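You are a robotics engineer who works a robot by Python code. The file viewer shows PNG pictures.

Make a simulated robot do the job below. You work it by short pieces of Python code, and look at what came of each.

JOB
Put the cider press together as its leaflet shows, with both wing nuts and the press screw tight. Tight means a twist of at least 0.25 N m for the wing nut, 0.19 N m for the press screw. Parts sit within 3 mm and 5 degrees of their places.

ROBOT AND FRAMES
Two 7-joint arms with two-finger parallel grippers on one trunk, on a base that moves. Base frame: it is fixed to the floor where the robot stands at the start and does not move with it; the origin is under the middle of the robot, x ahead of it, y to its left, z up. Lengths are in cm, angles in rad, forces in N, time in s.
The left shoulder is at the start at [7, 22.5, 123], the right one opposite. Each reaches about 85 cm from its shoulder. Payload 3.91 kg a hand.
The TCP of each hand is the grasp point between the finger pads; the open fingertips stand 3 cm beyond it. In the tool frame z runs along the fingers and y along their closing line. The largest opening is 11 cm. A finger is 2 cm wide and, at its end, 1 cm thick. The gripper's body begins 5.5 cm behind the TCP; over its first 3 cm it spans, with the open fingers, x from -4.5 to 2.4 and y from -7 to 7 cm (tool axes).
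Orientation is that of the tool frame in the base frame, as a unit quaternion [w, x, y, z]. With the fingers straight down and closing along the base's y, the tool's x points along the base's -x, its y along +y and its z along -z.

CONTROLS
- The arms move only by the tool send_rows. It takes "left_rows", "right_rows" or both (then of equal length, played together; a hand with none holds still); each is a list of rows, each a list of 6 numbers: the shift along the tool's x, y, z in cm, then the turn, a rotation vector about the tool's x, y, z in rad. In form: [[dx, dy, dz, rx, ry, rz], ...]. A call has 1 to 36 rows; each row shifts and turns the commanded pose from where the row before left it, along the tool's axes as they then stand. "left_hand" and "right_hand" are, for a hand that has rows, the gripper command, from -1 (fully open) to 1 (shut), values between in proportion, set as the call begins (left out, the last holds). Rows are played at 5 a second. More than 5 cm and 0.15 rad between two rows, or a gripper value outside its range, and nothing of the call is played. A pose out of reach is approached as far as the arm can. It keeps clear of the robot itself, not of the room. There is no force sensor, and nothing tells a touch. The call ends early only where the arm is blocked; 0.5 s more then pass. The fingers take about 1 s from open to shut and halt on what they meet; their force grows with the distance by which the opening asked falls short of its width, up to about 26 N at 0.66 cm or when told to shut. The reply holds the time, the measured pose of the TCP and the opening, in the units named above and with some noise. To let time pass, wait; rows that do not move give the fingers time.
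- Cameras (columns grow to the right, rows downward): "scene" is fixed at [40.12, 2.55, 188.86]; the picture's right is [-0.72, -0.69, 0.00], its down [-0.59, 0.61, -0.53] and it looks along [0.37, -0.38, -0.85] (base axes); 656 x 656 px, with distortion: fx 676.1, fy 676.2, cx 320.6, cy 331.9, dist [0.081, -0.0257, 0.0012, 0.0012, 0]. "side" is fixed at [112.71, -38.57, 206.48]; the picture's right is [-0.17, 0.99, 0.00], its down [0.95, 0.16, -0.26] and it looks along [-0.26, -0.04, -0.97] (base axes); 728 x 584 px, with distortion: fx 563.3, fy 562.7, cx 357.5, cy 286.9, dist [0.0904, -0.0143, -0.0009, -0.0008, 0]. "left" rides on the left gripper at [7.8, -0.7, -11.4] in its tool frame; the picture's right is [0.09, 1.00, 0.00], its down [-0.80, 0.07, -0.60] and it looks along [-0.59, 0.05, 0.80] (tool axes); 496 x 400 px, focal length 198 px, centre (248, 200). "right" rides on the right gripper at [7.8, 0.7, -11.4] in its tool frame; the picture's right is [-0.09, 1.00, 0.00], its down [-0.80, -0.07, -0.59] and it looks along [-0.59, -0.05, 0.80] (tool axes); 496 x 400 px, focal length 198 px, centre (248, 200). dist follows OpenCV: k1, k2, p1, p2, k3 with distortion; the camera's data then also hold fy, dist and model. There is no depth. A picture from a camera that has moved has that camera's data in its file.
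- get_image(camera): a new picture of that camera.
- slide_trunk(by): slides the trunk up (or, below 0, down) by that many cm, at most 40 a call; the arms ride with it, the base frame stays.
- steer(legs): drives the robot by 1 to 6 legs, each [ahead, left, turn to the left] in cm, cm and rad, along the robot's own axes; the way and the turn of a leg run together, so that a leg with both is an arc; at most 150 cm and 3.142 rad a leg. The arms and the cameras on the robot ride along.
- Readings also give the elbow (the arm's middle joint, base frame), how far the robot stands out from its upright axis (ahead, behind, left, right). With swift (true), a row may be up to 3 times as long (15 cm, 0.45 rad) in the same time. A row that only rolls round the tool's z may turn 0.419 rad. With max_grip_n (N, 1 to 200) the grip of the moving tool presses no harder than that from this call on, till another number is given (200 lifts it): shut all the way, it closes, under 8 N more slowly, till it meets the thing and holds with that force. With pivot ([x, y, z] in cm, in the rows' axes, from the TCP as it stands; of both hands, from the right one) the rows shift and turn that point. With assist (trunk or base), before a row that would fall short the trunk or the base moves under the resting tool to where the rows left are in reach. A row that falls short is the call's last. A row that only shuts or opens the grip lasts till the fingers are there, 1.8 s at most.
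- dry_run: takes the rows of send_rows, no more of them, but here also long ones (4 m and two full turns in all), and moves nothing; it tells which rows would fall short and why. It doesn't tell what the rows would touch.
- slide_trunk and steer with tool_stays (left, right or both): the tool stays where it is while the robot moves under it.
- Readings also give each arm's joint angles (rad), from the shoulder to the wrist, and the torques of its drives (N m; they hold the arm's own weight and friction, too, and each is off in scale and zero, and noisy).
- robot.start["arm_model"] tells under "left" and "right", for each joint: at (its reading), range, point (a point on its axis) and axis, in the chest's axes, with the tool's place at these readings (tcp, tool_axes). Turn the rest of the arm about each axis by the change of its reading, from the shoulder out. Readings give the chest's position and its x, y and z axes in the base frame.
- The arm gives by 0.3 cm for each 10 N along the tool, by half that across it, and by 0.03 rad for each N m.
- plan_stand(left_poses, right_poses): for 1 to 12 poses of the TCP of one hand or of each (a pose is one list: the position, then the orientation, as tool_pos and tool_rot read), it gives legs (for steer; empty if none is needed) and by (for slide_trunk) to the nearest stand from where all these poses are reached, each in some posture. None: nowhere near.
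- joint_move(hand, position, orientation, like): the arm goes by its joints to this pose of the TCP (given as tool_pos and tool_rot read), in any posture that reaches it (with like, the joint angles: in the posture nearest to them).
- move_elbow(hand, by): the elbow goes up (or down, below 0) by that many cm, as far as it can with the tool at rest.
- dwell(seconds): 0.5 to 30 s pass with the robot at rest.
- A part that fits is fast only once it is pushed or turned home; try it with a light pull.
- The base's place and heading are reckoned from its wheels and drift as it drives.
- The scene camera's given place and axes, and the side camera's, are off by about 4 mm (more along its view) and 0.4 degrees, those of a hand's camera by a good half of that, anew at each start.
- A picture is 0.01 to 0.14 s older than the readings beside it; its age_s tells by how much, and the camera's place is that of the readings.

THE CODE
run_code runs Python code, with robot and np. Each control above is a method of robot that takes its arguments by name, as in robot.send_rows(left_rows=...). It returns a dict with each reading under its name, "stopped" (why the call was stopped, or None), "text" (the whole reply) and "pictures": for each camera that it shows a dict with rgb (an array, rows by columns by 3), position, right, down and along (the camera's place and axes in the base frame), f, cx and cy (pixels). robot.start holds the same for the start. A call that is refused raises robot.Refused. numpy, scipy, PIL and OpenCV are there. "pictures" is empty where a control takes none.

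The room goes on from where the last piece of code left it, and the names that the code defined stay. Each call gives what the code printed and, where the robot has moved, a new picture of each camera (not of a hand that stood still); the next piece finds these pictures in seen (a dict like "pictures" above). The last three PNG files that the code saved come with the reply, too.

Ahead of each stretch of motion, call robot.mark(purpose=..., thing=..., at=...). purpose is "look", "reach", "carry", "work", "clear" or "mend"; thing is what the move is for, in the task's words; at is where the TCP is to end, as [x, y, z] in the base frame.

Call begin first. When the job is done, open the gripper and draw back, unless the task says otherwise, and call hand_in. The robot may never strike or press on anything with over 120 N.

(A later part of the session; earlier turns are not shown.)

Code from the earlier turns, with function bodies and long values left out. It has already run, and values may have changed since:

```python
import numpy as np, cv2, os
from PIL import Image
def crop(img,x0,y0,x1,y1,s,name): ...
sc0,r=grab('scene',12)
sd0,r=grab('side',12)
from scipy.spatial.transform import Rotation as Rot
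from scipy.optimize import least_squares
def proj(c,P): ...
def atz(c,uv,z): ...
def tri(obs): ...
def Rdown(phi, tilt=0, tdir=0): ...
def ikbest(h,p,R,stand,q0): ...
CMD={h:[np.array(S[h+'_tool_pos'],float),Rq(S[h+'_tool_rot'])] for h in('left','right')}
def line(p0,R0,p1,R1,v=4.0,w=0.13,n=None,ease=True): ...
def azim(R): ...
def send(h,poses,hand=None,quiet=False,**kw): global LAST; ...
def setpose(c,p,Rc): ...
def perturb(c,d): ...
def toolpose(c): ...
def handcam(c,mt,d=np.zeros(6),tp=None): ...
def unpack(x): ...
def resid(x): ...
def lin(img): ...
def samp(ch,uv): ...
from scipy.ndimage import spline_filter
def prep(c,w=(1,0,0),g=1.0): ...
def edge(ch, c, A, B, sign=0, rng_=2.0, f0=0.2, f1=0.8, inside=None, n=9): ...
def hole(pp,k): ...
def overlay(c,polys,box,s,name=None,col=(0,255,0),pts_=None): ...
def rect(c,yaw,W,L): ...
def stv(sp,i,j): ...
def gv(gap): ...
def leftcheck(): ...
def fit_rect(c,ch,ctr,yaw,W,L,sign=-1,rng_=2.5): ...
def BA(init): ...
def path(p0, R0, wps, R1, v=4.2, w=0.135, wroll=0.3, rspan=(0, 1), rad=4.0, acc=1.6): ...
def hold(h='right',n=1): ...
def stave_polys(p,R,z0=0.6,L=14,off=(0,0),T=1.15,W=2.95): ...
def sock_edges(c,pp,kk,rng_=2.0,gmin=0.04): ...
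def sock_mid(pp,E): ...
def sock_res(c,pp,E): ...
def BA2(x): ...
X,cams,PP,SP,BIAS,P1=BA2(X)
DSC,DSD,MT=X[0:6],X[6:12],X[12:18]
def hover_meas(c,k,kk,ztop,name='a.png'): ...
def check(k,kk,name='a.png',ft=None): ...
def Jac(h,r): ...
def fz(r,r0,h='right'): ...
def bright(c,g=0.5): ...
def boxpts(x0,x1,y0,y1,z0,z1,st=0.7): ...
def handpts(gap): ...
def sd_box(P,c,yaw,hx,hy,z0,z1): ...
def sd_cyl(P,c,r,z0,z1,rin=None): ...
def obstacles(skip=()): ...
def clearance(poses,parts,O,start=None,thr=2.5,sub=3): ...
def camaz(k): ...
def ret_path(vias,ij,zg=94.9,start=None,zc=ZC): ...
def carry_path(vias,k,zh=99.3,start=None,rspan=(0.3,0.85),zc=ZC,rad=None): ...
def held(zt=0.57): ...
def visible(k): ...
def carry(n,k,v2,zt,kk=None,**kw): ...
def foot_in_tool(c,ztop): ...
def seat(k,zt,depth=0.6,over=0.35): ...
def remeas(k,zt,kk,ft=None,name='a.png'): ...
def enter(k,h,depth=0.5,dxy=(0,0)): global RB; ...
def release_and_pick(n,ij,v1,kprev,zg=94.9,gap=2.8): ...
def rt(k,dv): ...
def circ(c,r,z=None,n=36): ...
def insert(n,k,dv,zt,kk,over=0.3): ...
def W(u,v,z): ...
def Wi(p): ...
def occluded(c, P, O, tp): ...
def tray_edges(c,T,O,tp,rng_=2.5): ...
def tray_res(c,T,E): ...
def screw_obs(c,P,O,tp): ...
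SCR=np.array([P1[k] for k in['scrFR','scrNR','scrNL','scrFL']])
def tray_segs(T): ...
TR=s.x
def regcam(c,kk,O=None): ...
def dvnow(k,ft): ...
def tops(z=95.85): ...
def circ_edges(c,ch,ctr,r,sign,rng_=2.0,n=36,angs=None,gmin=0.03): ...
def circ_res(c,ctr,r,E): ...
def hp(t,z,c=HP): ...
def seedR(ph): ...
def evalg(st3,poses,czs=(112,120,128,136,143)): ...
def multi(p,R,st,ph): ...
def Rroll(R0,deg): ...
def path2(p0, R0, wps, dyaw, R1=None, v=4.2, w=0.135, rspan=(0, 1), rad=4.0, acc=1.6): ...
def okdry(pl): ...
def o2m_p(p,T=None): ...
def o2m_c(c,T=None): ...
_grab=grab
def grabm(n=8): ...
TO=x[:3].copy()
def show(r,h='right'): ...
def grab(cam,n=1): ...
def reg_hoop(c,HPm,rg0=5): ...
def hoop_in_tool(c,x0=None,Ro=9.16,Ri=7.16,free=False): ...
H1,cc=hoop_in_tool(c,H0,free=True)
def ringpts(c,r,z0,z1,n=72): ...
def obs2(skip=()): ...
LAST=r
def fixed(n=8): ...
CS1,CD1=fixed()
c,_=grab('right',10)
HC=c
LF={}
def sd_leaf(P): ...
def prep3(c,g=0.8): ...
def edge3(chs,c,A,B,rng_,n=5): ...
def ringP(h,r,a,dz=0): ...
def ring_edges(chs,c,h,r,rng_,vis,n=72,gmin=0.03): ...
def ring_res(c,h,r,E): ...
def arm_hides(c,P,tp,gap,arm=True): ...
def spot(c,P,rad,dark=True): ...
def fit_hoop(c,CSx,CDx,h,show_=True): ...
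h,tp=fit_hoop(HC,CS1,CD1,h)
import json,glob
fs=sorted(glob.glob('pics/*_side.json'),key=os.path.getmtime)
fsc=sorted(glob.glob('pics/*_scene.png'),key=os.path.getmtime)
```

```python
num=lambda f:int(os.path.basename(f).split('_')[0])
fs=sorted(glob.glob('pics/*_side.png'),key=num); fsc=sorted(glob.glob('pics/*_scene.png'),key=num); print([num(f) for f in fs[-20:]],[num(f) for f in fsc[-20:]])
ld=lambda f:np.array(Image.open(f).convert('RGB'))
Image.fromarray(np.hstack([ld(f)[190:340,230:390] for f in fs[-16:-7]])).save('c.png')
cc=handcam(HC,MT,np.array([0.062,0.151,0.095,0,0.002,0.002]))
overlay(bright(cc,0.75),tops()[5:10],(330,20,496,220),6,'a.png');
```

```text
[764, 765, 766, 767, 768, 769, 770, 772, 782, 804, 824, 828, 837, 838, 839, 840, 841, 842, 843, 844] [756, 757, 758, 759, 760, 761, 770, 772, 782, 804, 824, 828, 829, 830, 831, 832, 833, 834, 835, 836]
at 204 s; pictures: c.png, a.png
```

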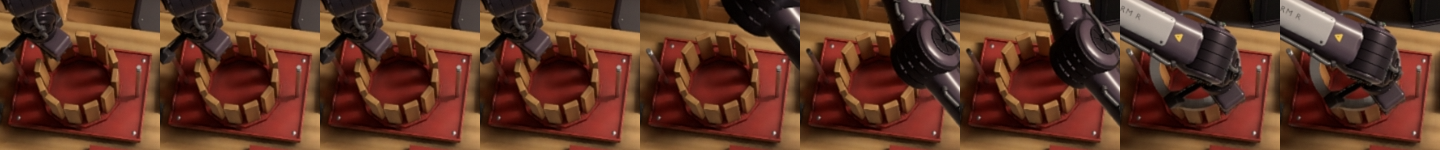

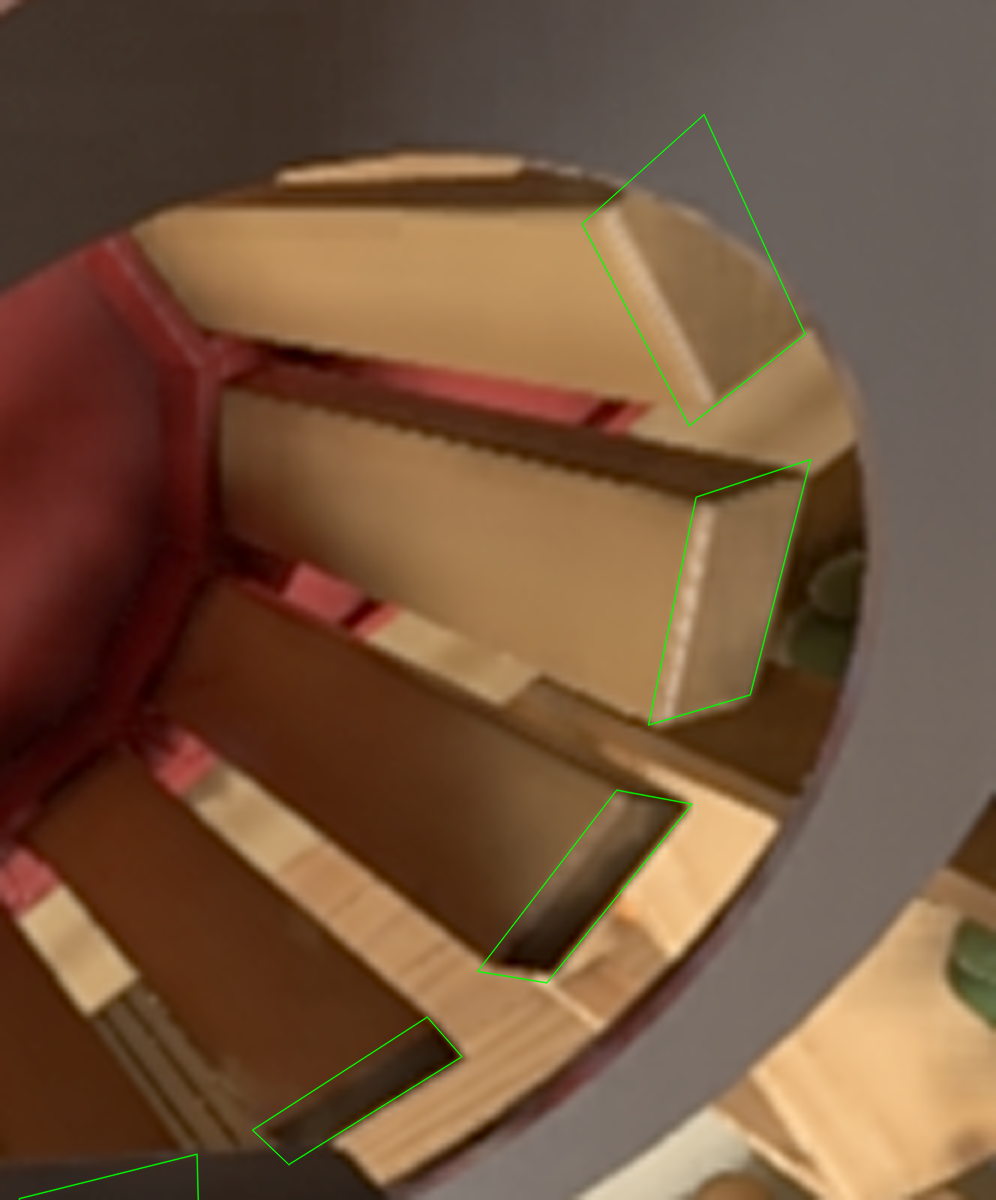

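```python
def safe(pl,parts,O,lim=1.0,start=None,allow=()):
    cl=clearance(pl,parts,O,start,3,3); print('clearance',cl)
    assert all(v[0]>=lim or k in allow for k,v in cl.items()),'too close'
    assert okdry(pl)
p0,R0=CMD['right']; Rc=Rot.from_rotvec([-h[3],-h[4],0]).as_matrix(); hcmd=p0+(h[:3]-tp[0])
p1=hcmd+Rc@(p0-hcmd)+[-0.8*(h[0]-PP[0]),-0.8*(h[1]-PP[1]),-0.5]
r=send('right',line(p0,R0,p1,Rc@R0,n=3,ease=False)); RB=r
c,_=grab('right',8); CS1,CD1=fixed(6)
h,tp=fit_hoop(c,CS1,CD1,np.r_[PP[0],PP[1],h[2]-0.5,0,0])
```

```text
t 206.1 pos [ 84.53 -48.78  99.59] az 317.13 err [-0.27  0.06  0.07] rot err [-0.003 -0.001  0.001] gap 2.01 stop None
   q [1.653, 0.935, -2.119, 2.047, -1.126, -0.168, 0.571] tq [13.87, -0.95, 6.8, 0.72, -0.39, 0.5, -0.07] el [81.49, -73.61, 138.73] chest [42.02, -39.34, 138.21]
hoop-centre [-0.     0.165] z 97.99 tilt [-0.005 -0.005] d [0.092 0.096 0.095 0.001 0.002 0.003] [17, 35, 49, 49, 9, 5] 3 3 0.3 in tool [0.08 8.19 1.89] tool-cmd [-0.19  0.1   0.26]
at 206 s; pictures: scene, right, side, a.png, b.png
```

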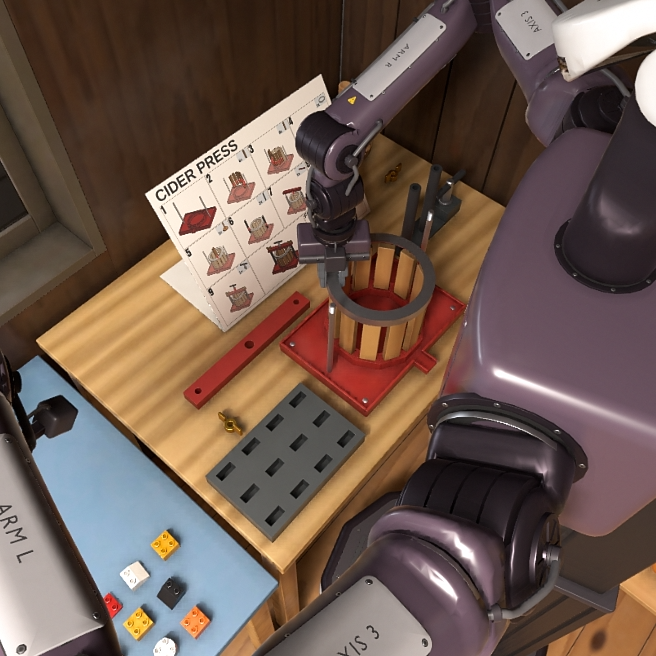

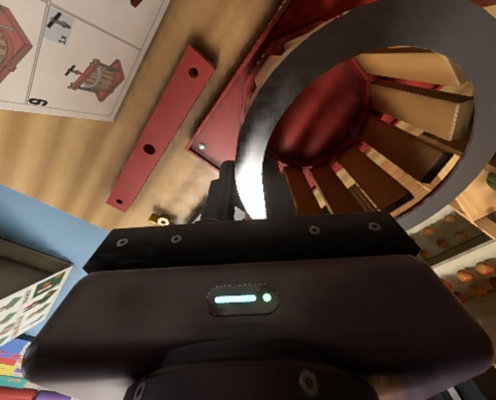

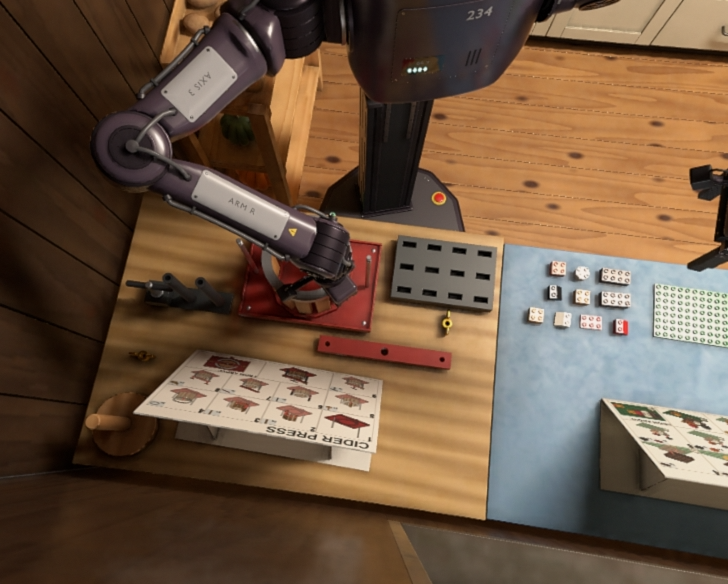

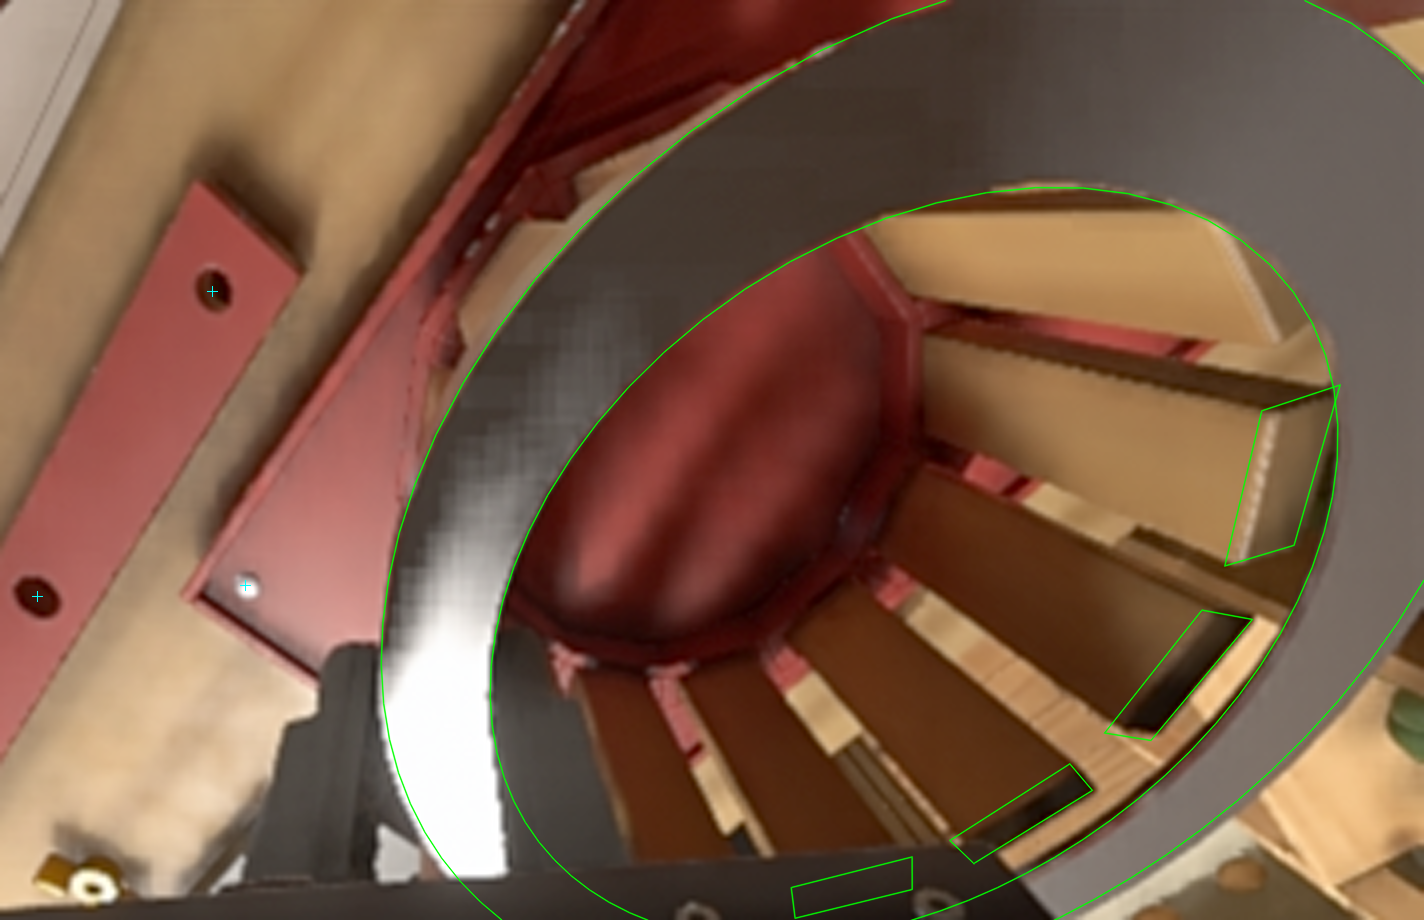

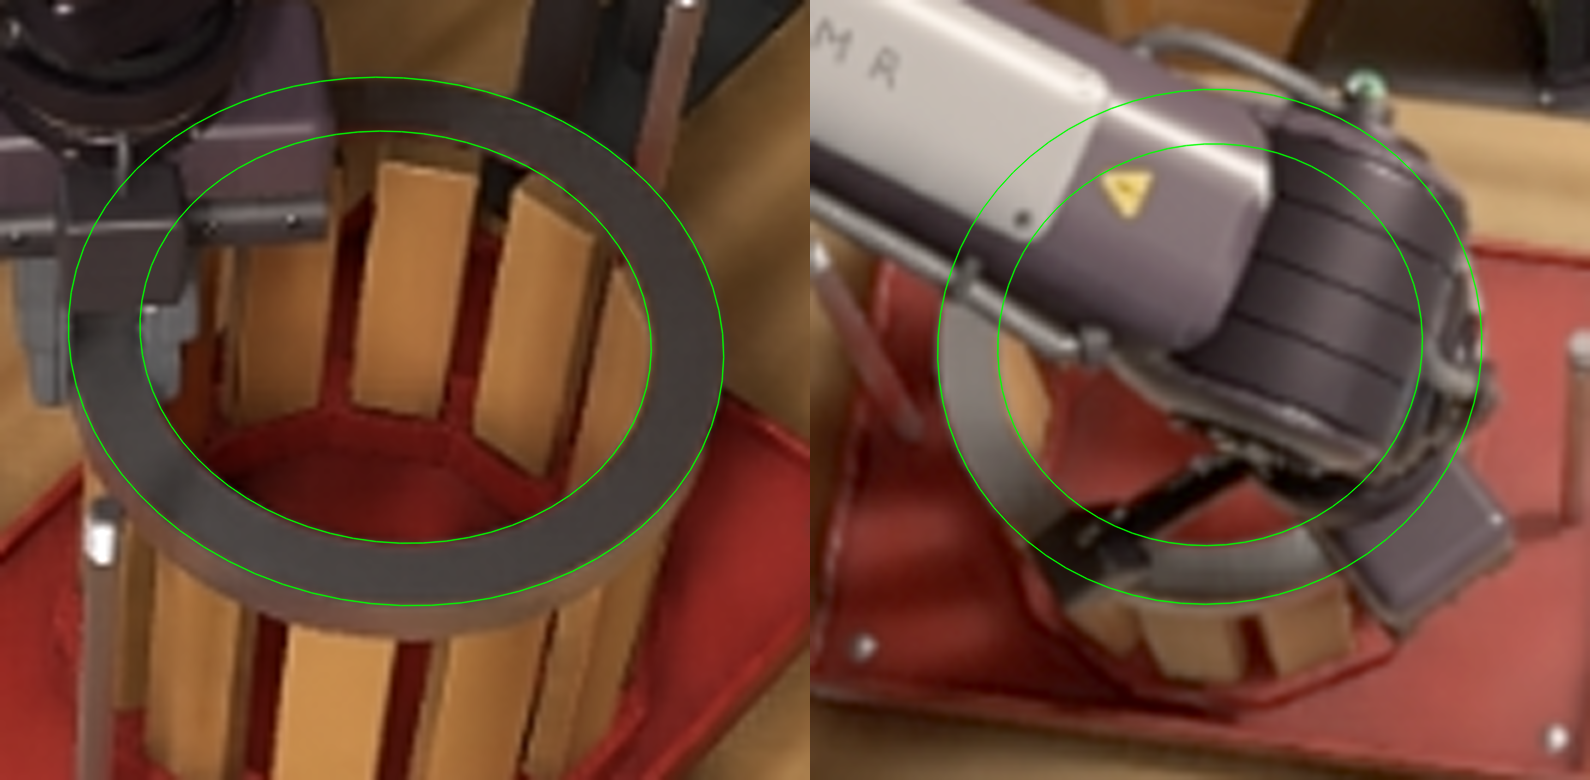

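```python
p0,R0=CMD['right']; p1=p0+[0,-0.115,0]
r=send('right',[(p0+[0,-0.07,-0.05],R0),(p1+[0,0,-0.15],R0),(p1+[0,0,-0.45],R0),(p1+[0,0,-0.85],R0)]); print('Fz',fz(r,RB))
c,_=grab('right',8); CS1,CD1=fixed(6)
h,tp=fit_hoop(c,CS1,CD1,np.r_[PP[0],PP[1],h[2]-0.85,0,0])
```

```text
t 207.4 pos [ 84.5  -48.89  98.68] az 317.13 err [-0.3   0.06  0.01] rot err [-0.003 -0.001  0.001] gap 2.01 stop None
   q [1.63, 0.934, -2.126, 2.032, -1.105, -0.183, 0.555] tq [14.22, -0.88, 7.25, 0.98, -0.35, 0.32, -0.05] el [81.3, -73.69, 138.29] chest [42.03, -39.35, 138.21]
Fz -1.6
hoop-centre [-0.017 -0.022] z 97.08 tilt [-0.002 -0.002] d [0.173 0.065 0.24  0.    0.003 0.003] [17, 37, 48, 46, 10, 5] 3 3 0.3 in tool [0.09 8.19 1.87] tool-cmd [-0.22  0.05  0.16]
at 207 s; pictures: scene, right, side, a.png, b.png
```

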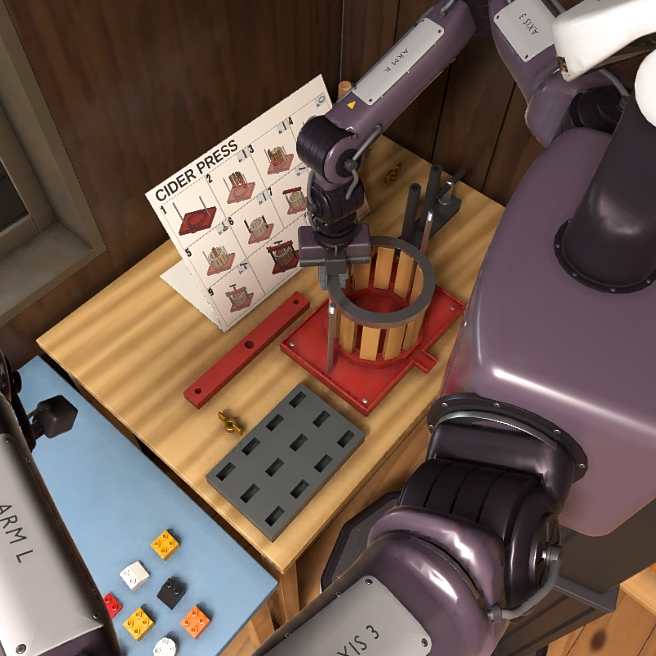

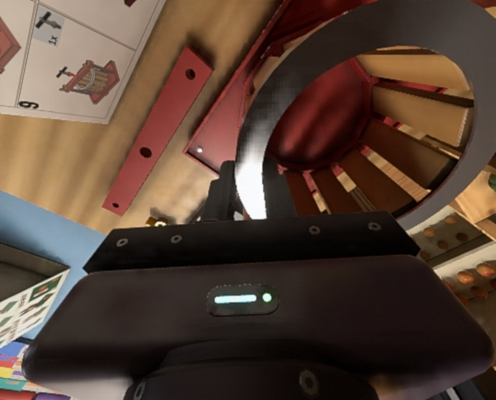

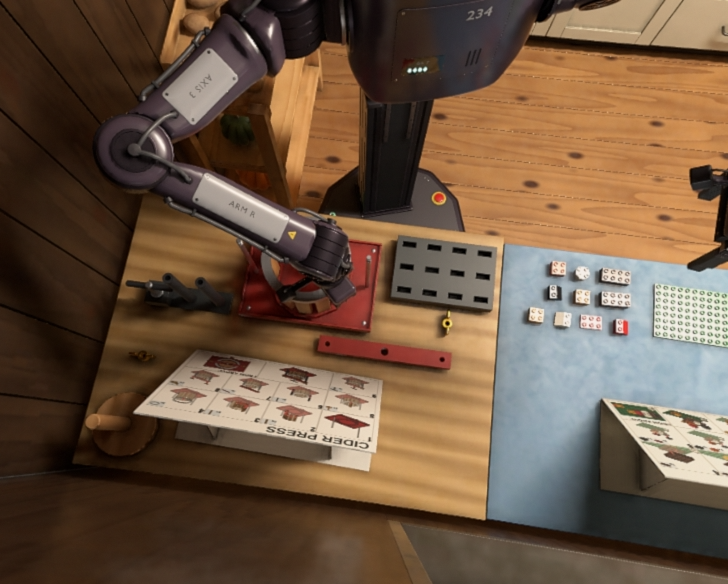

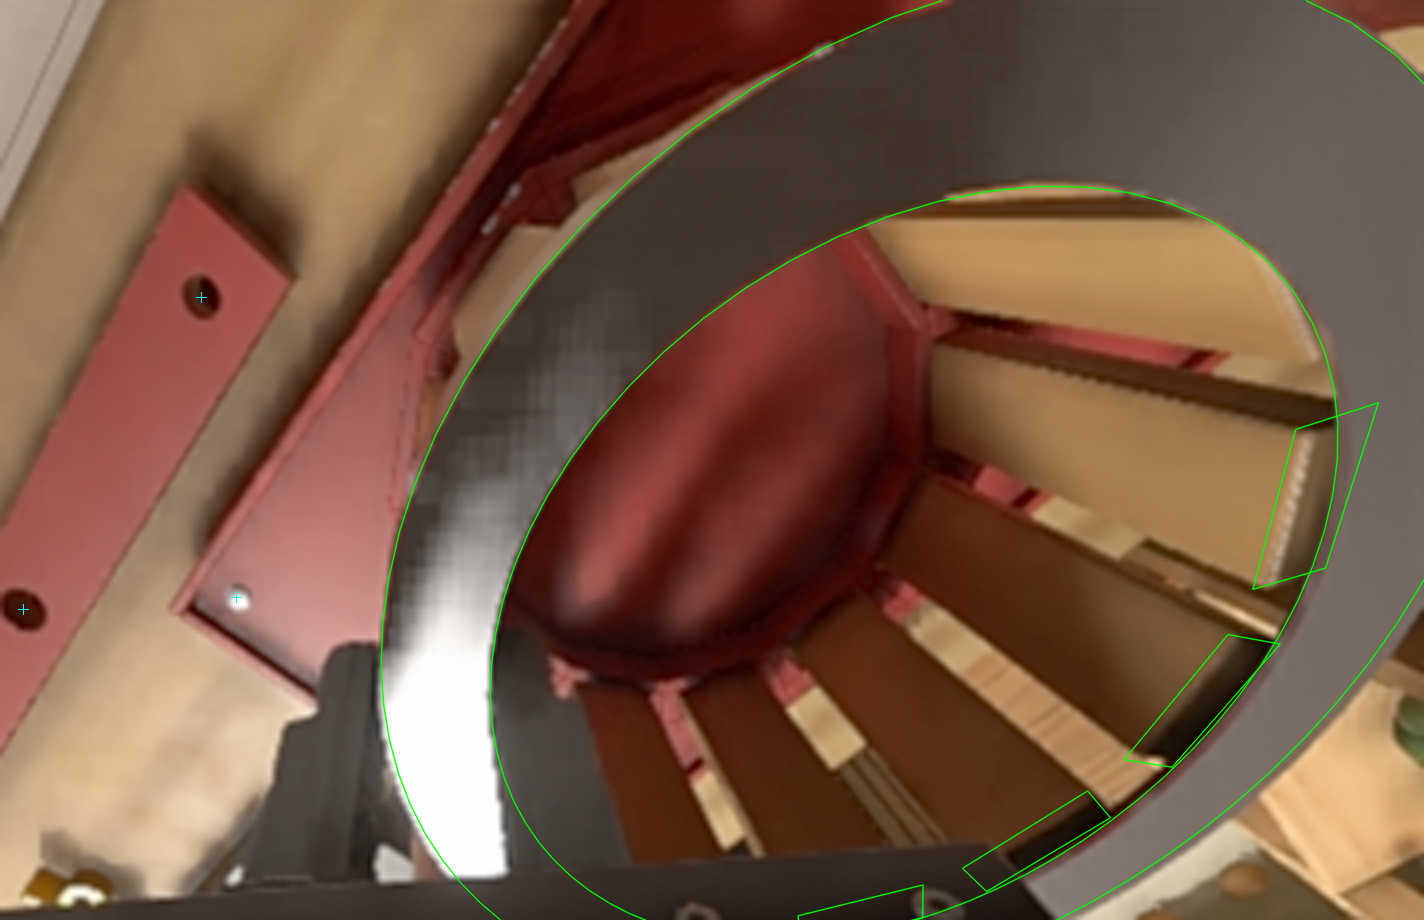

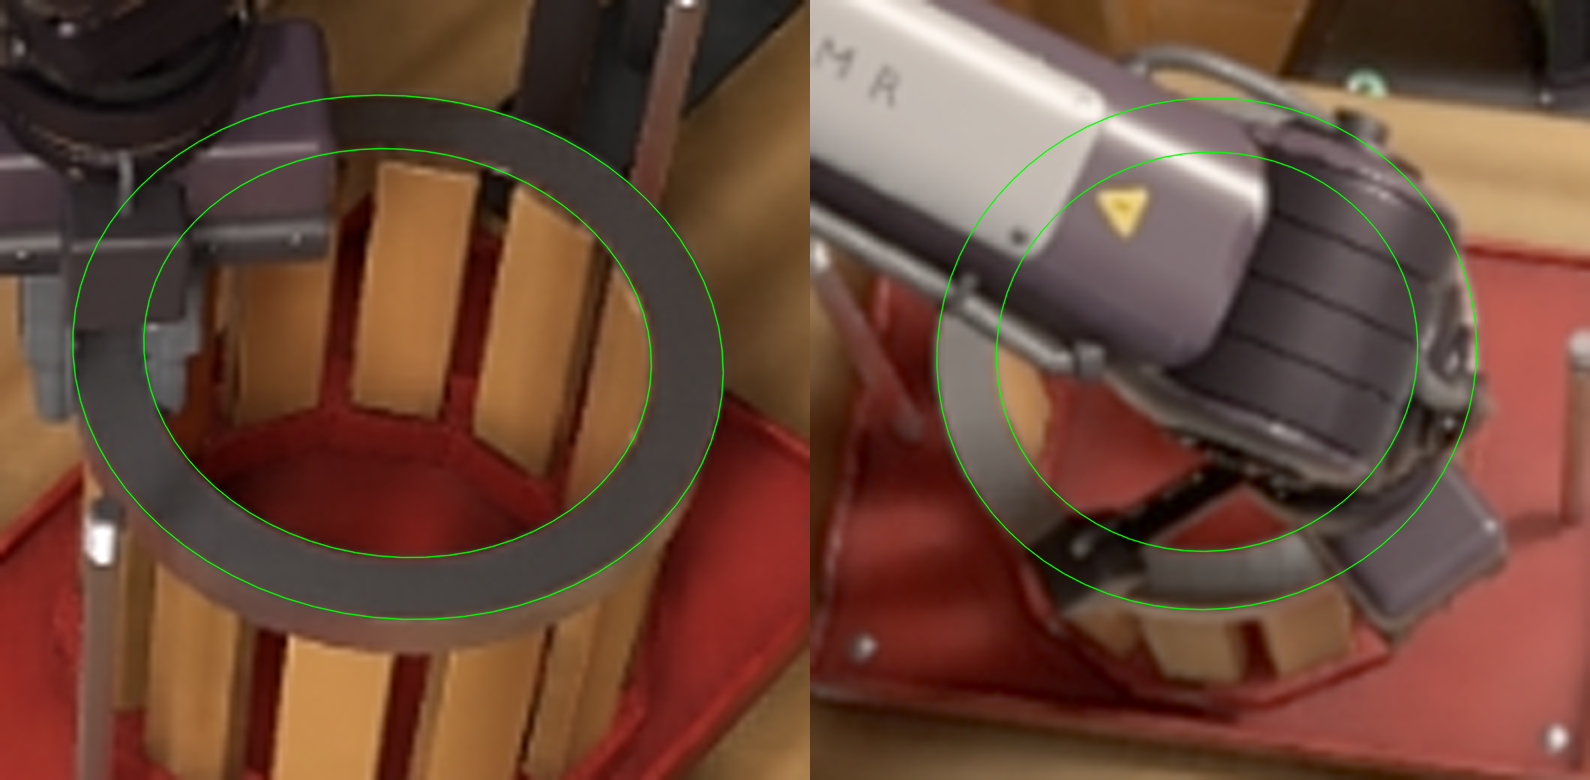

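```python
robot.mark(purpose='work',thing='hoop',at=[84.6,-48.9,97.8])
RB=LAST; p0,R0=CMD['right']
r=send('right',line(p0,R0,p0+[0,0,-1.45],R0,n=4)); print('Fz',fz(r,RB))
c,_=grab('right',8); CS1,CD1=fixed(6)
h,tp=fit_hoop(c,CS1,CD1,np.r_[PP[0],PP[1],96.2,0,0])
```

```text
t 208.5 pos [ 84.54 -48.82  97.67] az 317.13 err [-0.26  0.14  0.45] rot err [-0.001 -0.002  0.001] gap 2.01 stop None
   q [1.604, 0.92, -2.129, 2.004, -1.082, -0.194, 0.541] tq [10.63, -0.95, 4.69, 0.64, -0.12, 0.51, -0.04] el [81.88, -73.35, 137.78] chest [41.82, -39.45, 138.21]
Fz 11.2
hoop-centre [0.003 0.132] z 96.07 tilt [0.001 0.007] d [0.286 0.087 0.065 0.001 0.    0.004] [19, 35, 48, 52, 10, 5] 3 3 0.38 in tool [0.06 8.19 1.86] tool-cmd [-0.18  0.18  0.63]
at 208 s; pictures: scene, right, side, a.png, b.png
```

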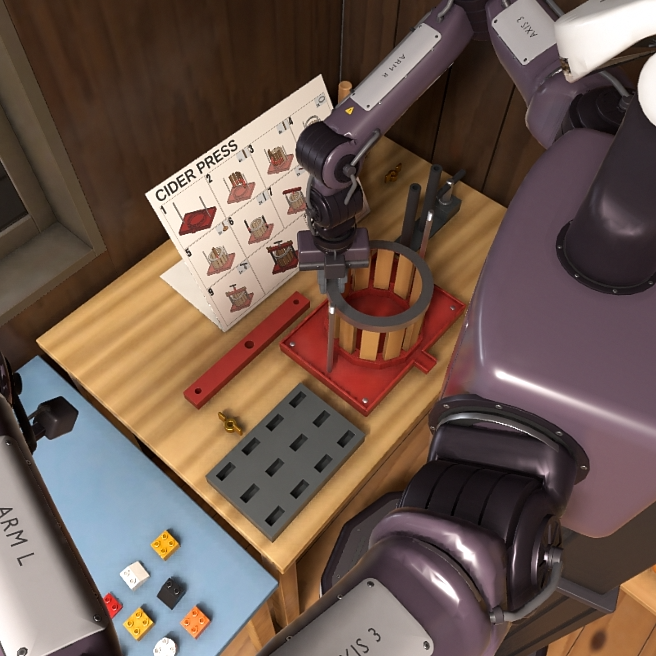

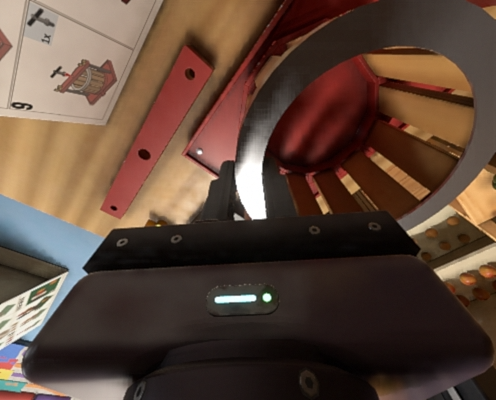

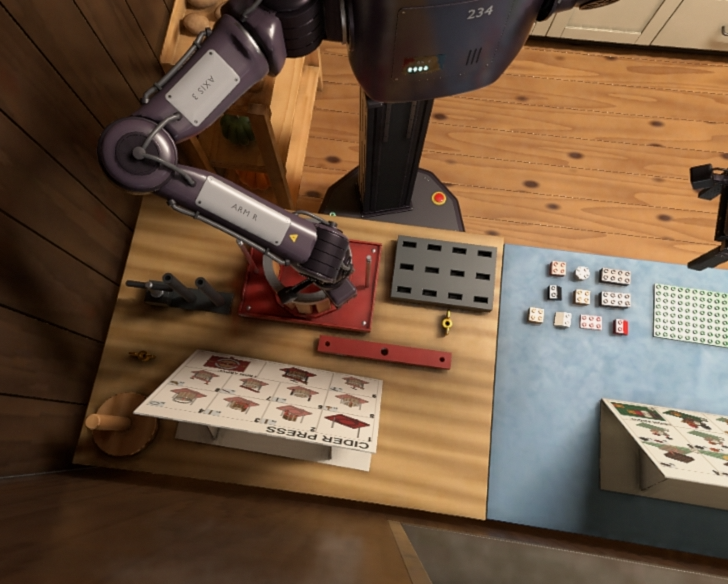

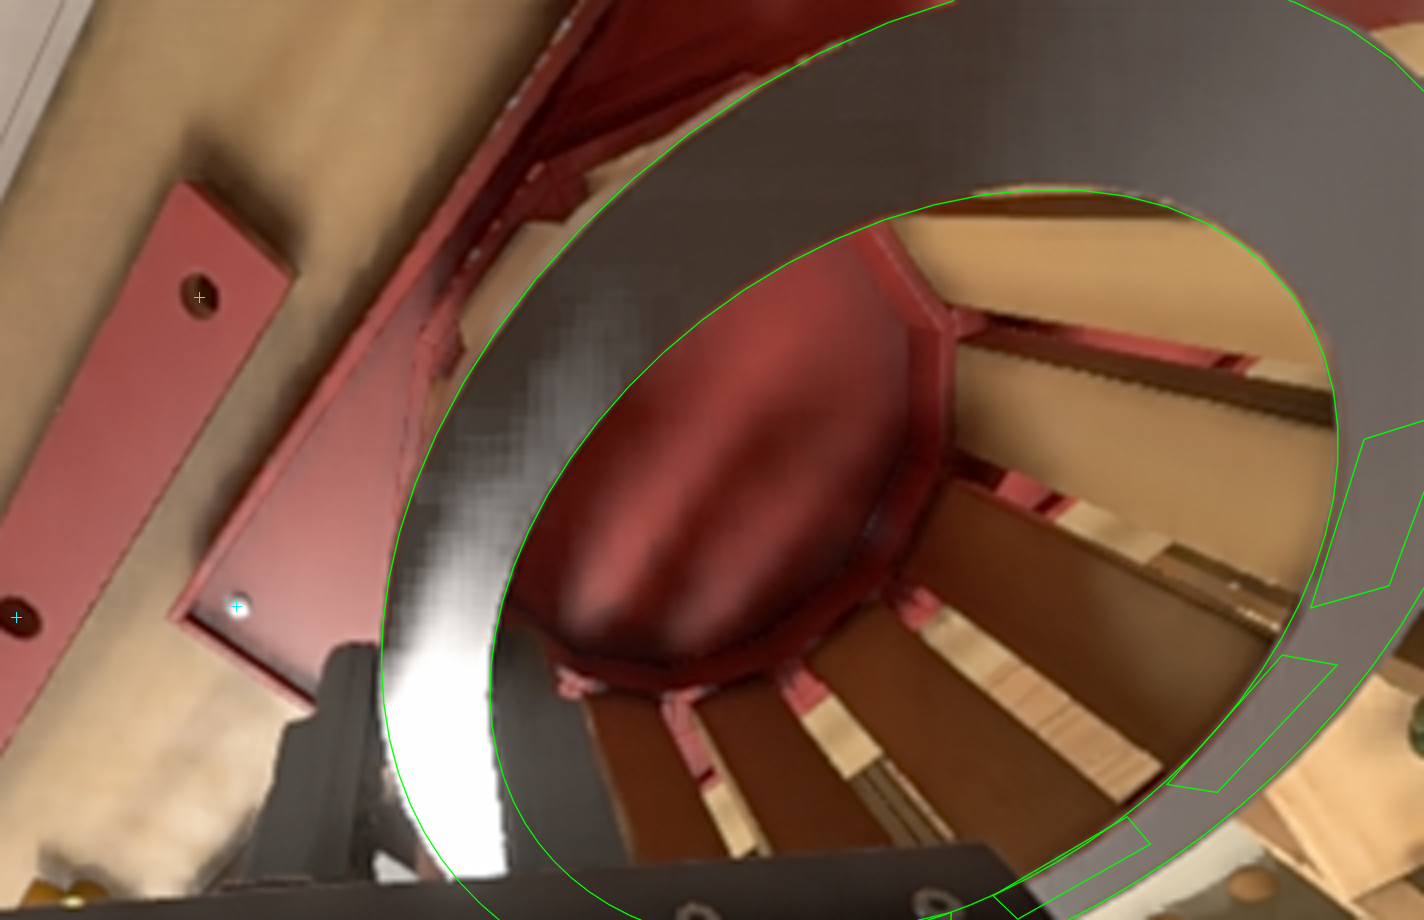

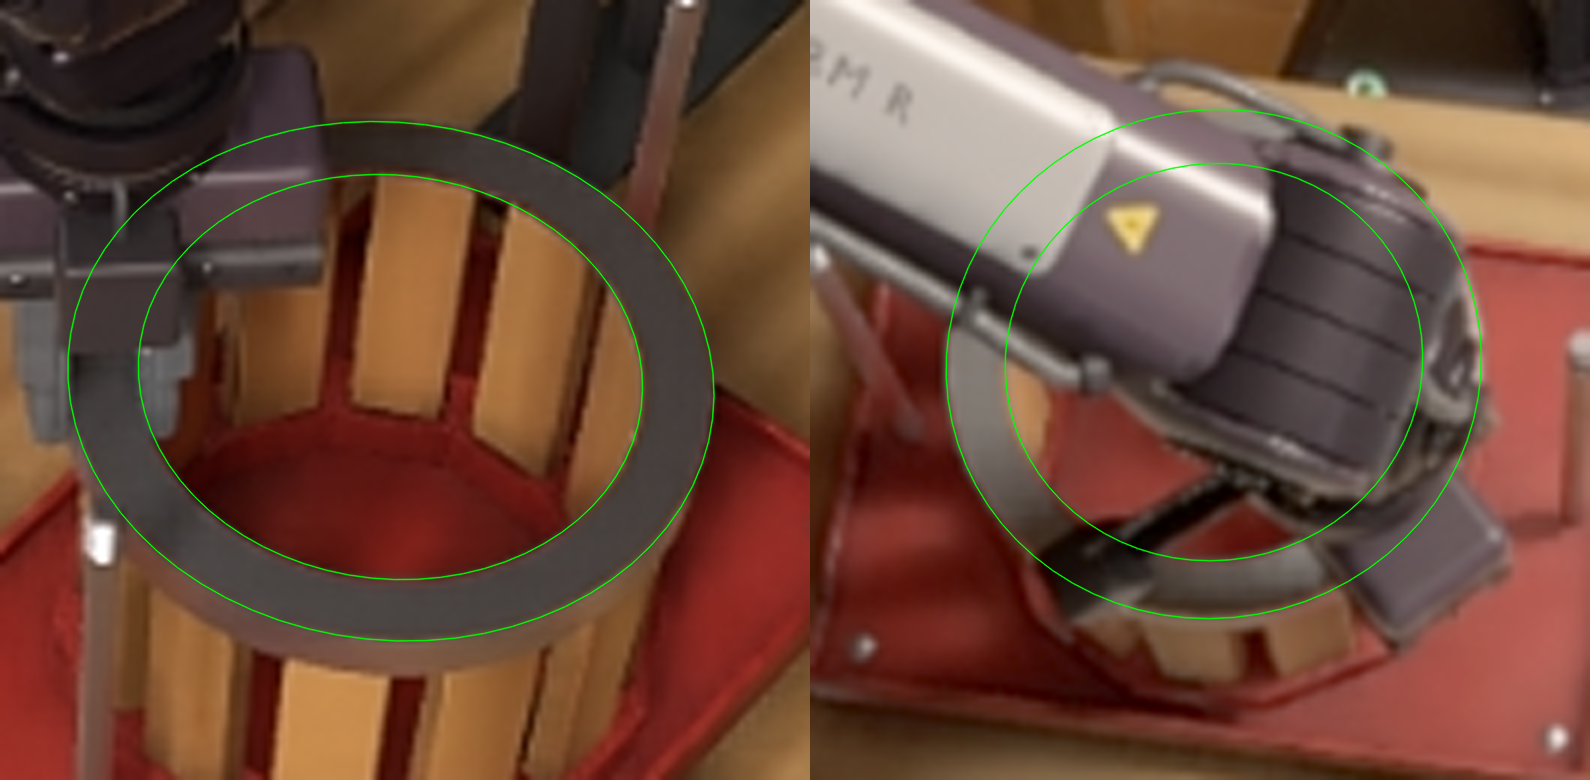

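```python
p0,R0=CMD['right']
r=send('right',line(p0,R0,p0+[0,-0.03,0.65],R0,n=3,ease=False)); print('Fz',fz(r,RB))
c,_=grab('right',8); CS1,CD1=fixed(6)
h,tp=fit_hoop(c,CS1,CD1,np.r_[PP[0],PP[1],96.2,0,0],False)
```

```text
t 209.3 pos [ 84.63 -48.88  97.9 ] az 317.13 err [-0.17  0.11  0.03] rot err [-0.004 -0.     0.001] gap 2.01 stop None
   q [1.609, 0.927, -2.126, 2.011, -1.089, -0.19, 0.541] tq [15.3, 0.01, 6.69, 1.34, -0.36, 0.33, -0.07] el [81.86, -73.39, 138.1] chest [42.18, -39.42, 138.35]
Fz -1.1
hoop-centre [0.08  0.015] z 96.26 tilt [0.   0.01] d [ 0.142  0.158  0.06  -0.002  0.002  0.002] [21, 36, 48, 49, 9, 4] 3 3 0.35 in tool [0.07 8.18 1.85] tool-cmd [-0.1   0.09  0.12]
at 209 s; pictures: scene, side
```

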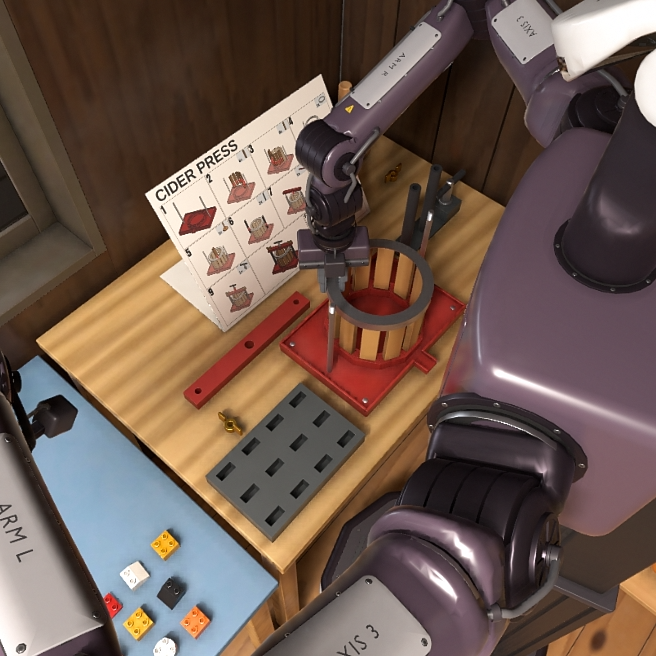

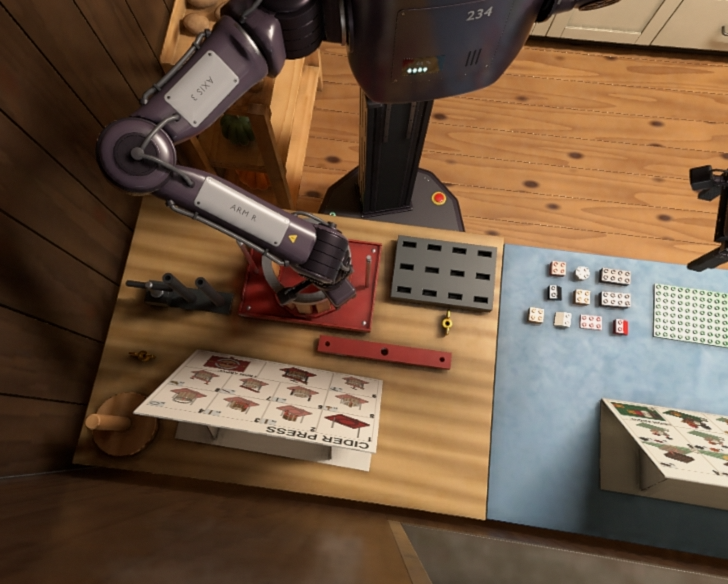

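```python
p0,R0=CMD['right']; r=send('right',line(p0,R0,p0+[-0.04,0,-0.3],R0,n=1,ease=False)); print('Fz',fz(r,RB))
STEM=P1['stemtop'].copy()
EXTRA={'wallR':lambda P:(P[:,1]+100.0)-0.037*(P[:,0]-65),'wallB':lambda P:126.0-P[:,0]-0.037*(P[:,1]+55),
 'hoop':lambda P:sd_cyl(P,PP,9.17,94.3,96.1,7.13),'table':lambda P:P[:,2]-79.95,
 'stem':lambda P:np.minimum(sd_cyl(P,STEM,1.4,80,96.55),sd_cyl(P,STEM,6.5,80,81.5)),
 'screw':lambda P:np.minimum(sd_box(P,P1['screwtop'],PP[2],0.6,4.8,87.4,89.1),sd_box(P,P1['screwtop'],PP[2],2.3,2.3,80,84.5))}
Rg=Rdown(338,25,-22); Gs=STEM+[0,0,-1.3]
p0,R0=CMD['right']; pre=Gs+[0,0,17]
a=path2(p0,R0,[(p0[0],p0[1],104),(98,-76,113),pre],338-azim(R0),Rg,rspan=(0.15,0.95),rad=[3,14])
safe(a,handpts(5.0),obs2(['hoop','basket']),2.0)
st=[pre,Rg]; print(clearance(line(*st,Gs,Rg),handpts(6.0),obs2(['stem']),st,5,2))
for p,cz in((pre,138.2),(Gs,126.2),(Gs,124)): print(multi(o2m_p(p,-TO),Rg,(41.38,-39.69,0.34,cz),338))
```

```text
t 209.7 pos [ 84.59 -48.84  97.79] az 317.17 err [-0.17  0.15  0.22] rot err [-0.004 -0.     0.002] gap 2.01 stop None
   q [1.604, 0.925, -2.128, 2.009, -1.086, -0.195, 0.541] tq [13.08, -0.99, 5.81, 1.05, -0.17, 0.4, -0.05] el [81.87, -73.74, 137.88] chest [42.14, -39.39, 138.37]
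Fz 4.6
clearance {}
17 every row is in reach
{('body', 'leaf'): (1.56, 6), ('body', 'wallR'): (4.01, 6)}
(array([ 1.76 ,  1.016, -2.23 ,  0.636, -0.925,  0.27 , -1.056]), np.float64(0.3355167597326108), array([ 79.736, -75.74 , 140.41 ]))
(array([ 1.63 ,  0.987, -2.26 ,  0.605, -0.788,  0.316, -0.965]), np.float64(0.30529015530091763), array([ 80.336, -75.012, 126.181]))
(array([ 1.688,  1.004, -2.241,  0.624, -0.851,  0.291, -1.01 ]), np.float64(0.3242684946475495), array([ 80.031, -75.43 , 125.   ]))
at 210 s; pictures: scene, side
```

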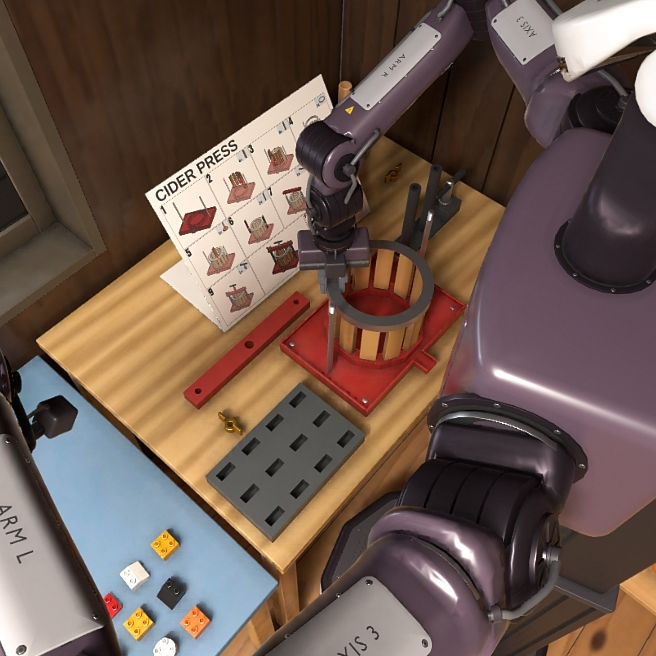

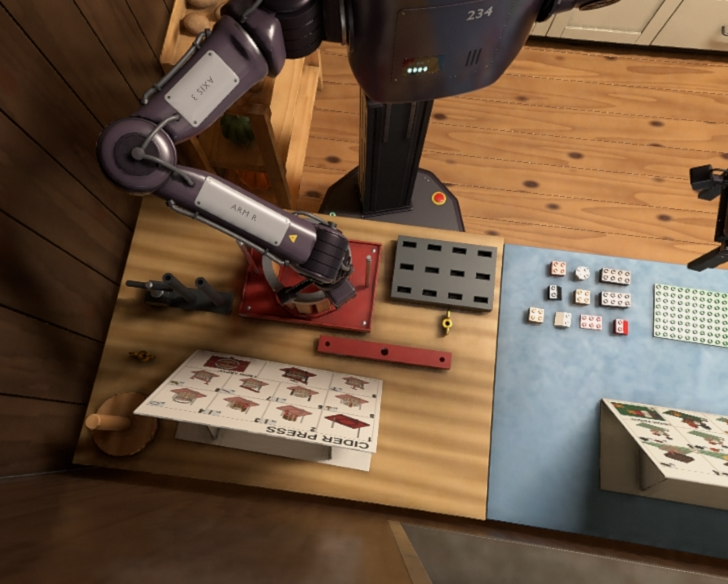

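```python
def stand_m(cz=None):
    return (41.38+TO[0],-39.69+TO[1],0.34+TO[2],cz or LAST['chest position'][2])
def elbows(pl,cz=None,q=None,step=2):
    q=np.array(LAST['right_joint angles']) if q is None else q; out=[]
    for p,R in pl[::step]+[pl[-1]]:
        q,m,el=ikbest('right',p,R,stand_m(cz),q); out.append((round(float(m),2),)+tuple(int(round(v)) for v in el))
    print('margin,elbow',out); return q
Rg=Rdown(352,25,-8)
a=path2(p0:=CMD['right'][0],R0:=CMD['right'][1],[(p0[0],p0[1],104),(98,-76,113),pre],352-azim(R0),Rg,rspan=(0.15,0.95),rad=[3,14])
safe(a,handpts(5.5),obs2(['hoop','basket']),2.0); q=elbows(a)
st=[pre,Rg]; print(clearance(line(*st,Gs,Rg),handpts(5.5),obs2(['stem']),st,5,2))
print(multi(Gs,Rg,stand_m(126),352))
```

```text
clearance {}
17 every row is in reach
margin,elbow [(0.4, 81, -73, 139), (0.32, 79, -75, 143), (0.24, 75, -80, 143), (0.15, 72, -83, 142), (0.1, 69, -85, 141), (0.18, 68, -85, 140), (0.35, 70, -84, 140), (0.49, 75, -81, 140), (0.32, 79, -77, 140), (0.32, 79, -77, 140)]
{('body', 'leaf'): (3.04, 6), ('body', 'wallR'): (3.47, 0), ('cam', 'wallB'): (4.99, 0)}
(array([ 1.632,  1.019, -2.269,  0.597, -0.724,  0.431, -1.204]), np.float64(0.296933753349746), array([ 79.198, -76.151, 125.945]))
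at 210 s; pictures: scene, side
```

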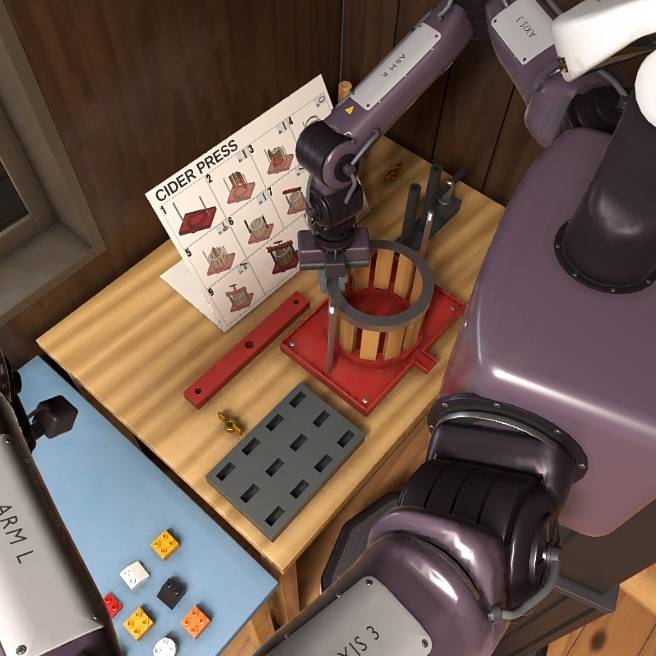

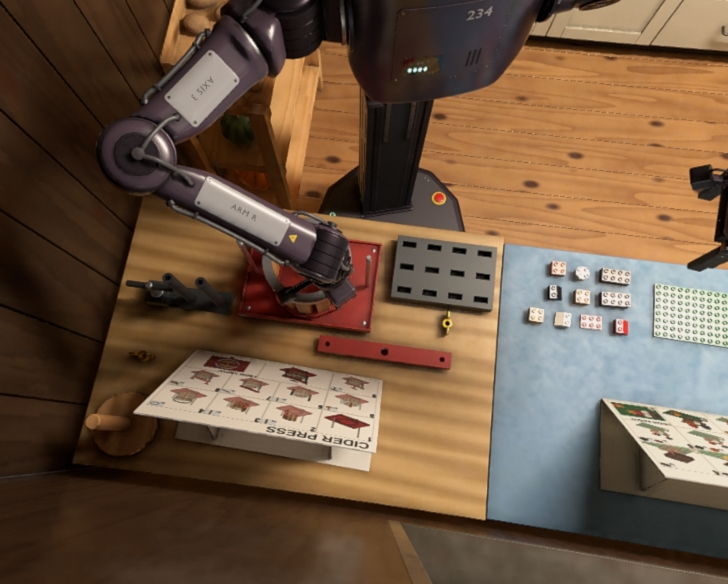

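```python
robot.mark(purpose='clear',thing='hoop',at=[float(p0[0]),float(p0[1]),104.0])
send('right',hold(),hand=gv(5.5),quiet=True)
robot.mark(purpose='reach',thing='pressing plate',at=[float(v) for v in Gs])
r=send('right',a); assert not r['stopped']
c,_=grab('right',10); PC1=c; cc=handcam(c,MT); CS1,CD1=fixed(6)
pl=[circ(STEM,1.4),circ(STEM,1.4,81.5),circ(STEM,6.5,81.5,72),[LF['TR'],LF['BR']]]
overlay(bright(cc,0.7),pl,(60,0,400,230),4,'a.png',pts_=[P1['nutR'],P1['sl1'],P1['sl2'],P1['screwtop']])
hh=np.array([PP[0],PP[1],96.07,0,0]); A=np.linspace(0,2*np.pi,72); vs=[CS1,CD1]; chs=[prep3(v) for v in vs]
for it in range(2):
    EE=[[ring_edges(chs[i],vs[i],hh,r_,1.5,lambda cm,P:True) for r_ in(9.16,7.15)] for i in range(2)]
    s=least_squares(lambda x:np.concatenate([ring_res(vs[i],x,r_,EE[i][j]) for i in range(2) for j,r_ in enumerate((9.16,7.15))]),hh,loss='soft_l1',f_scale=0.3); hh=s.x
print('hoop',hh[:2]-PP[:2],hh[2:],len(s.fun)); HOOP=hh
pl=[ringP(hh,9.16,A),ringP(hh,7.15,A)]
Image.fromarray(np.hstack([overlay(CS1,pl,(315,220,450,370),6),overlay(bright(CD1,0.7),pl,(240,190,370,340),6)])).save('b.png')
```

```text
t 215.3 pos [116.95 -87.59 112.26] az 352.17 err [-0.24  0.13 -0.01] rot err [-0.006  0.005  0.   ] gap 5.47 stop None
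   q [1.799, 1.121, -2.157, 0.721, -0.935, 0.281, -1.351] tq [15.78, -3.85, 4.76, -3.9, 0.77, 0.26, -0.09] el [78.14, -78.5, 140.22] chest [42.03, -39.37, 137.92]
hoop [-0.012  0.083] [96.096  0.005  0.002] 281
at 215 s; pictures: scene, right, side, a.png, b.png
```

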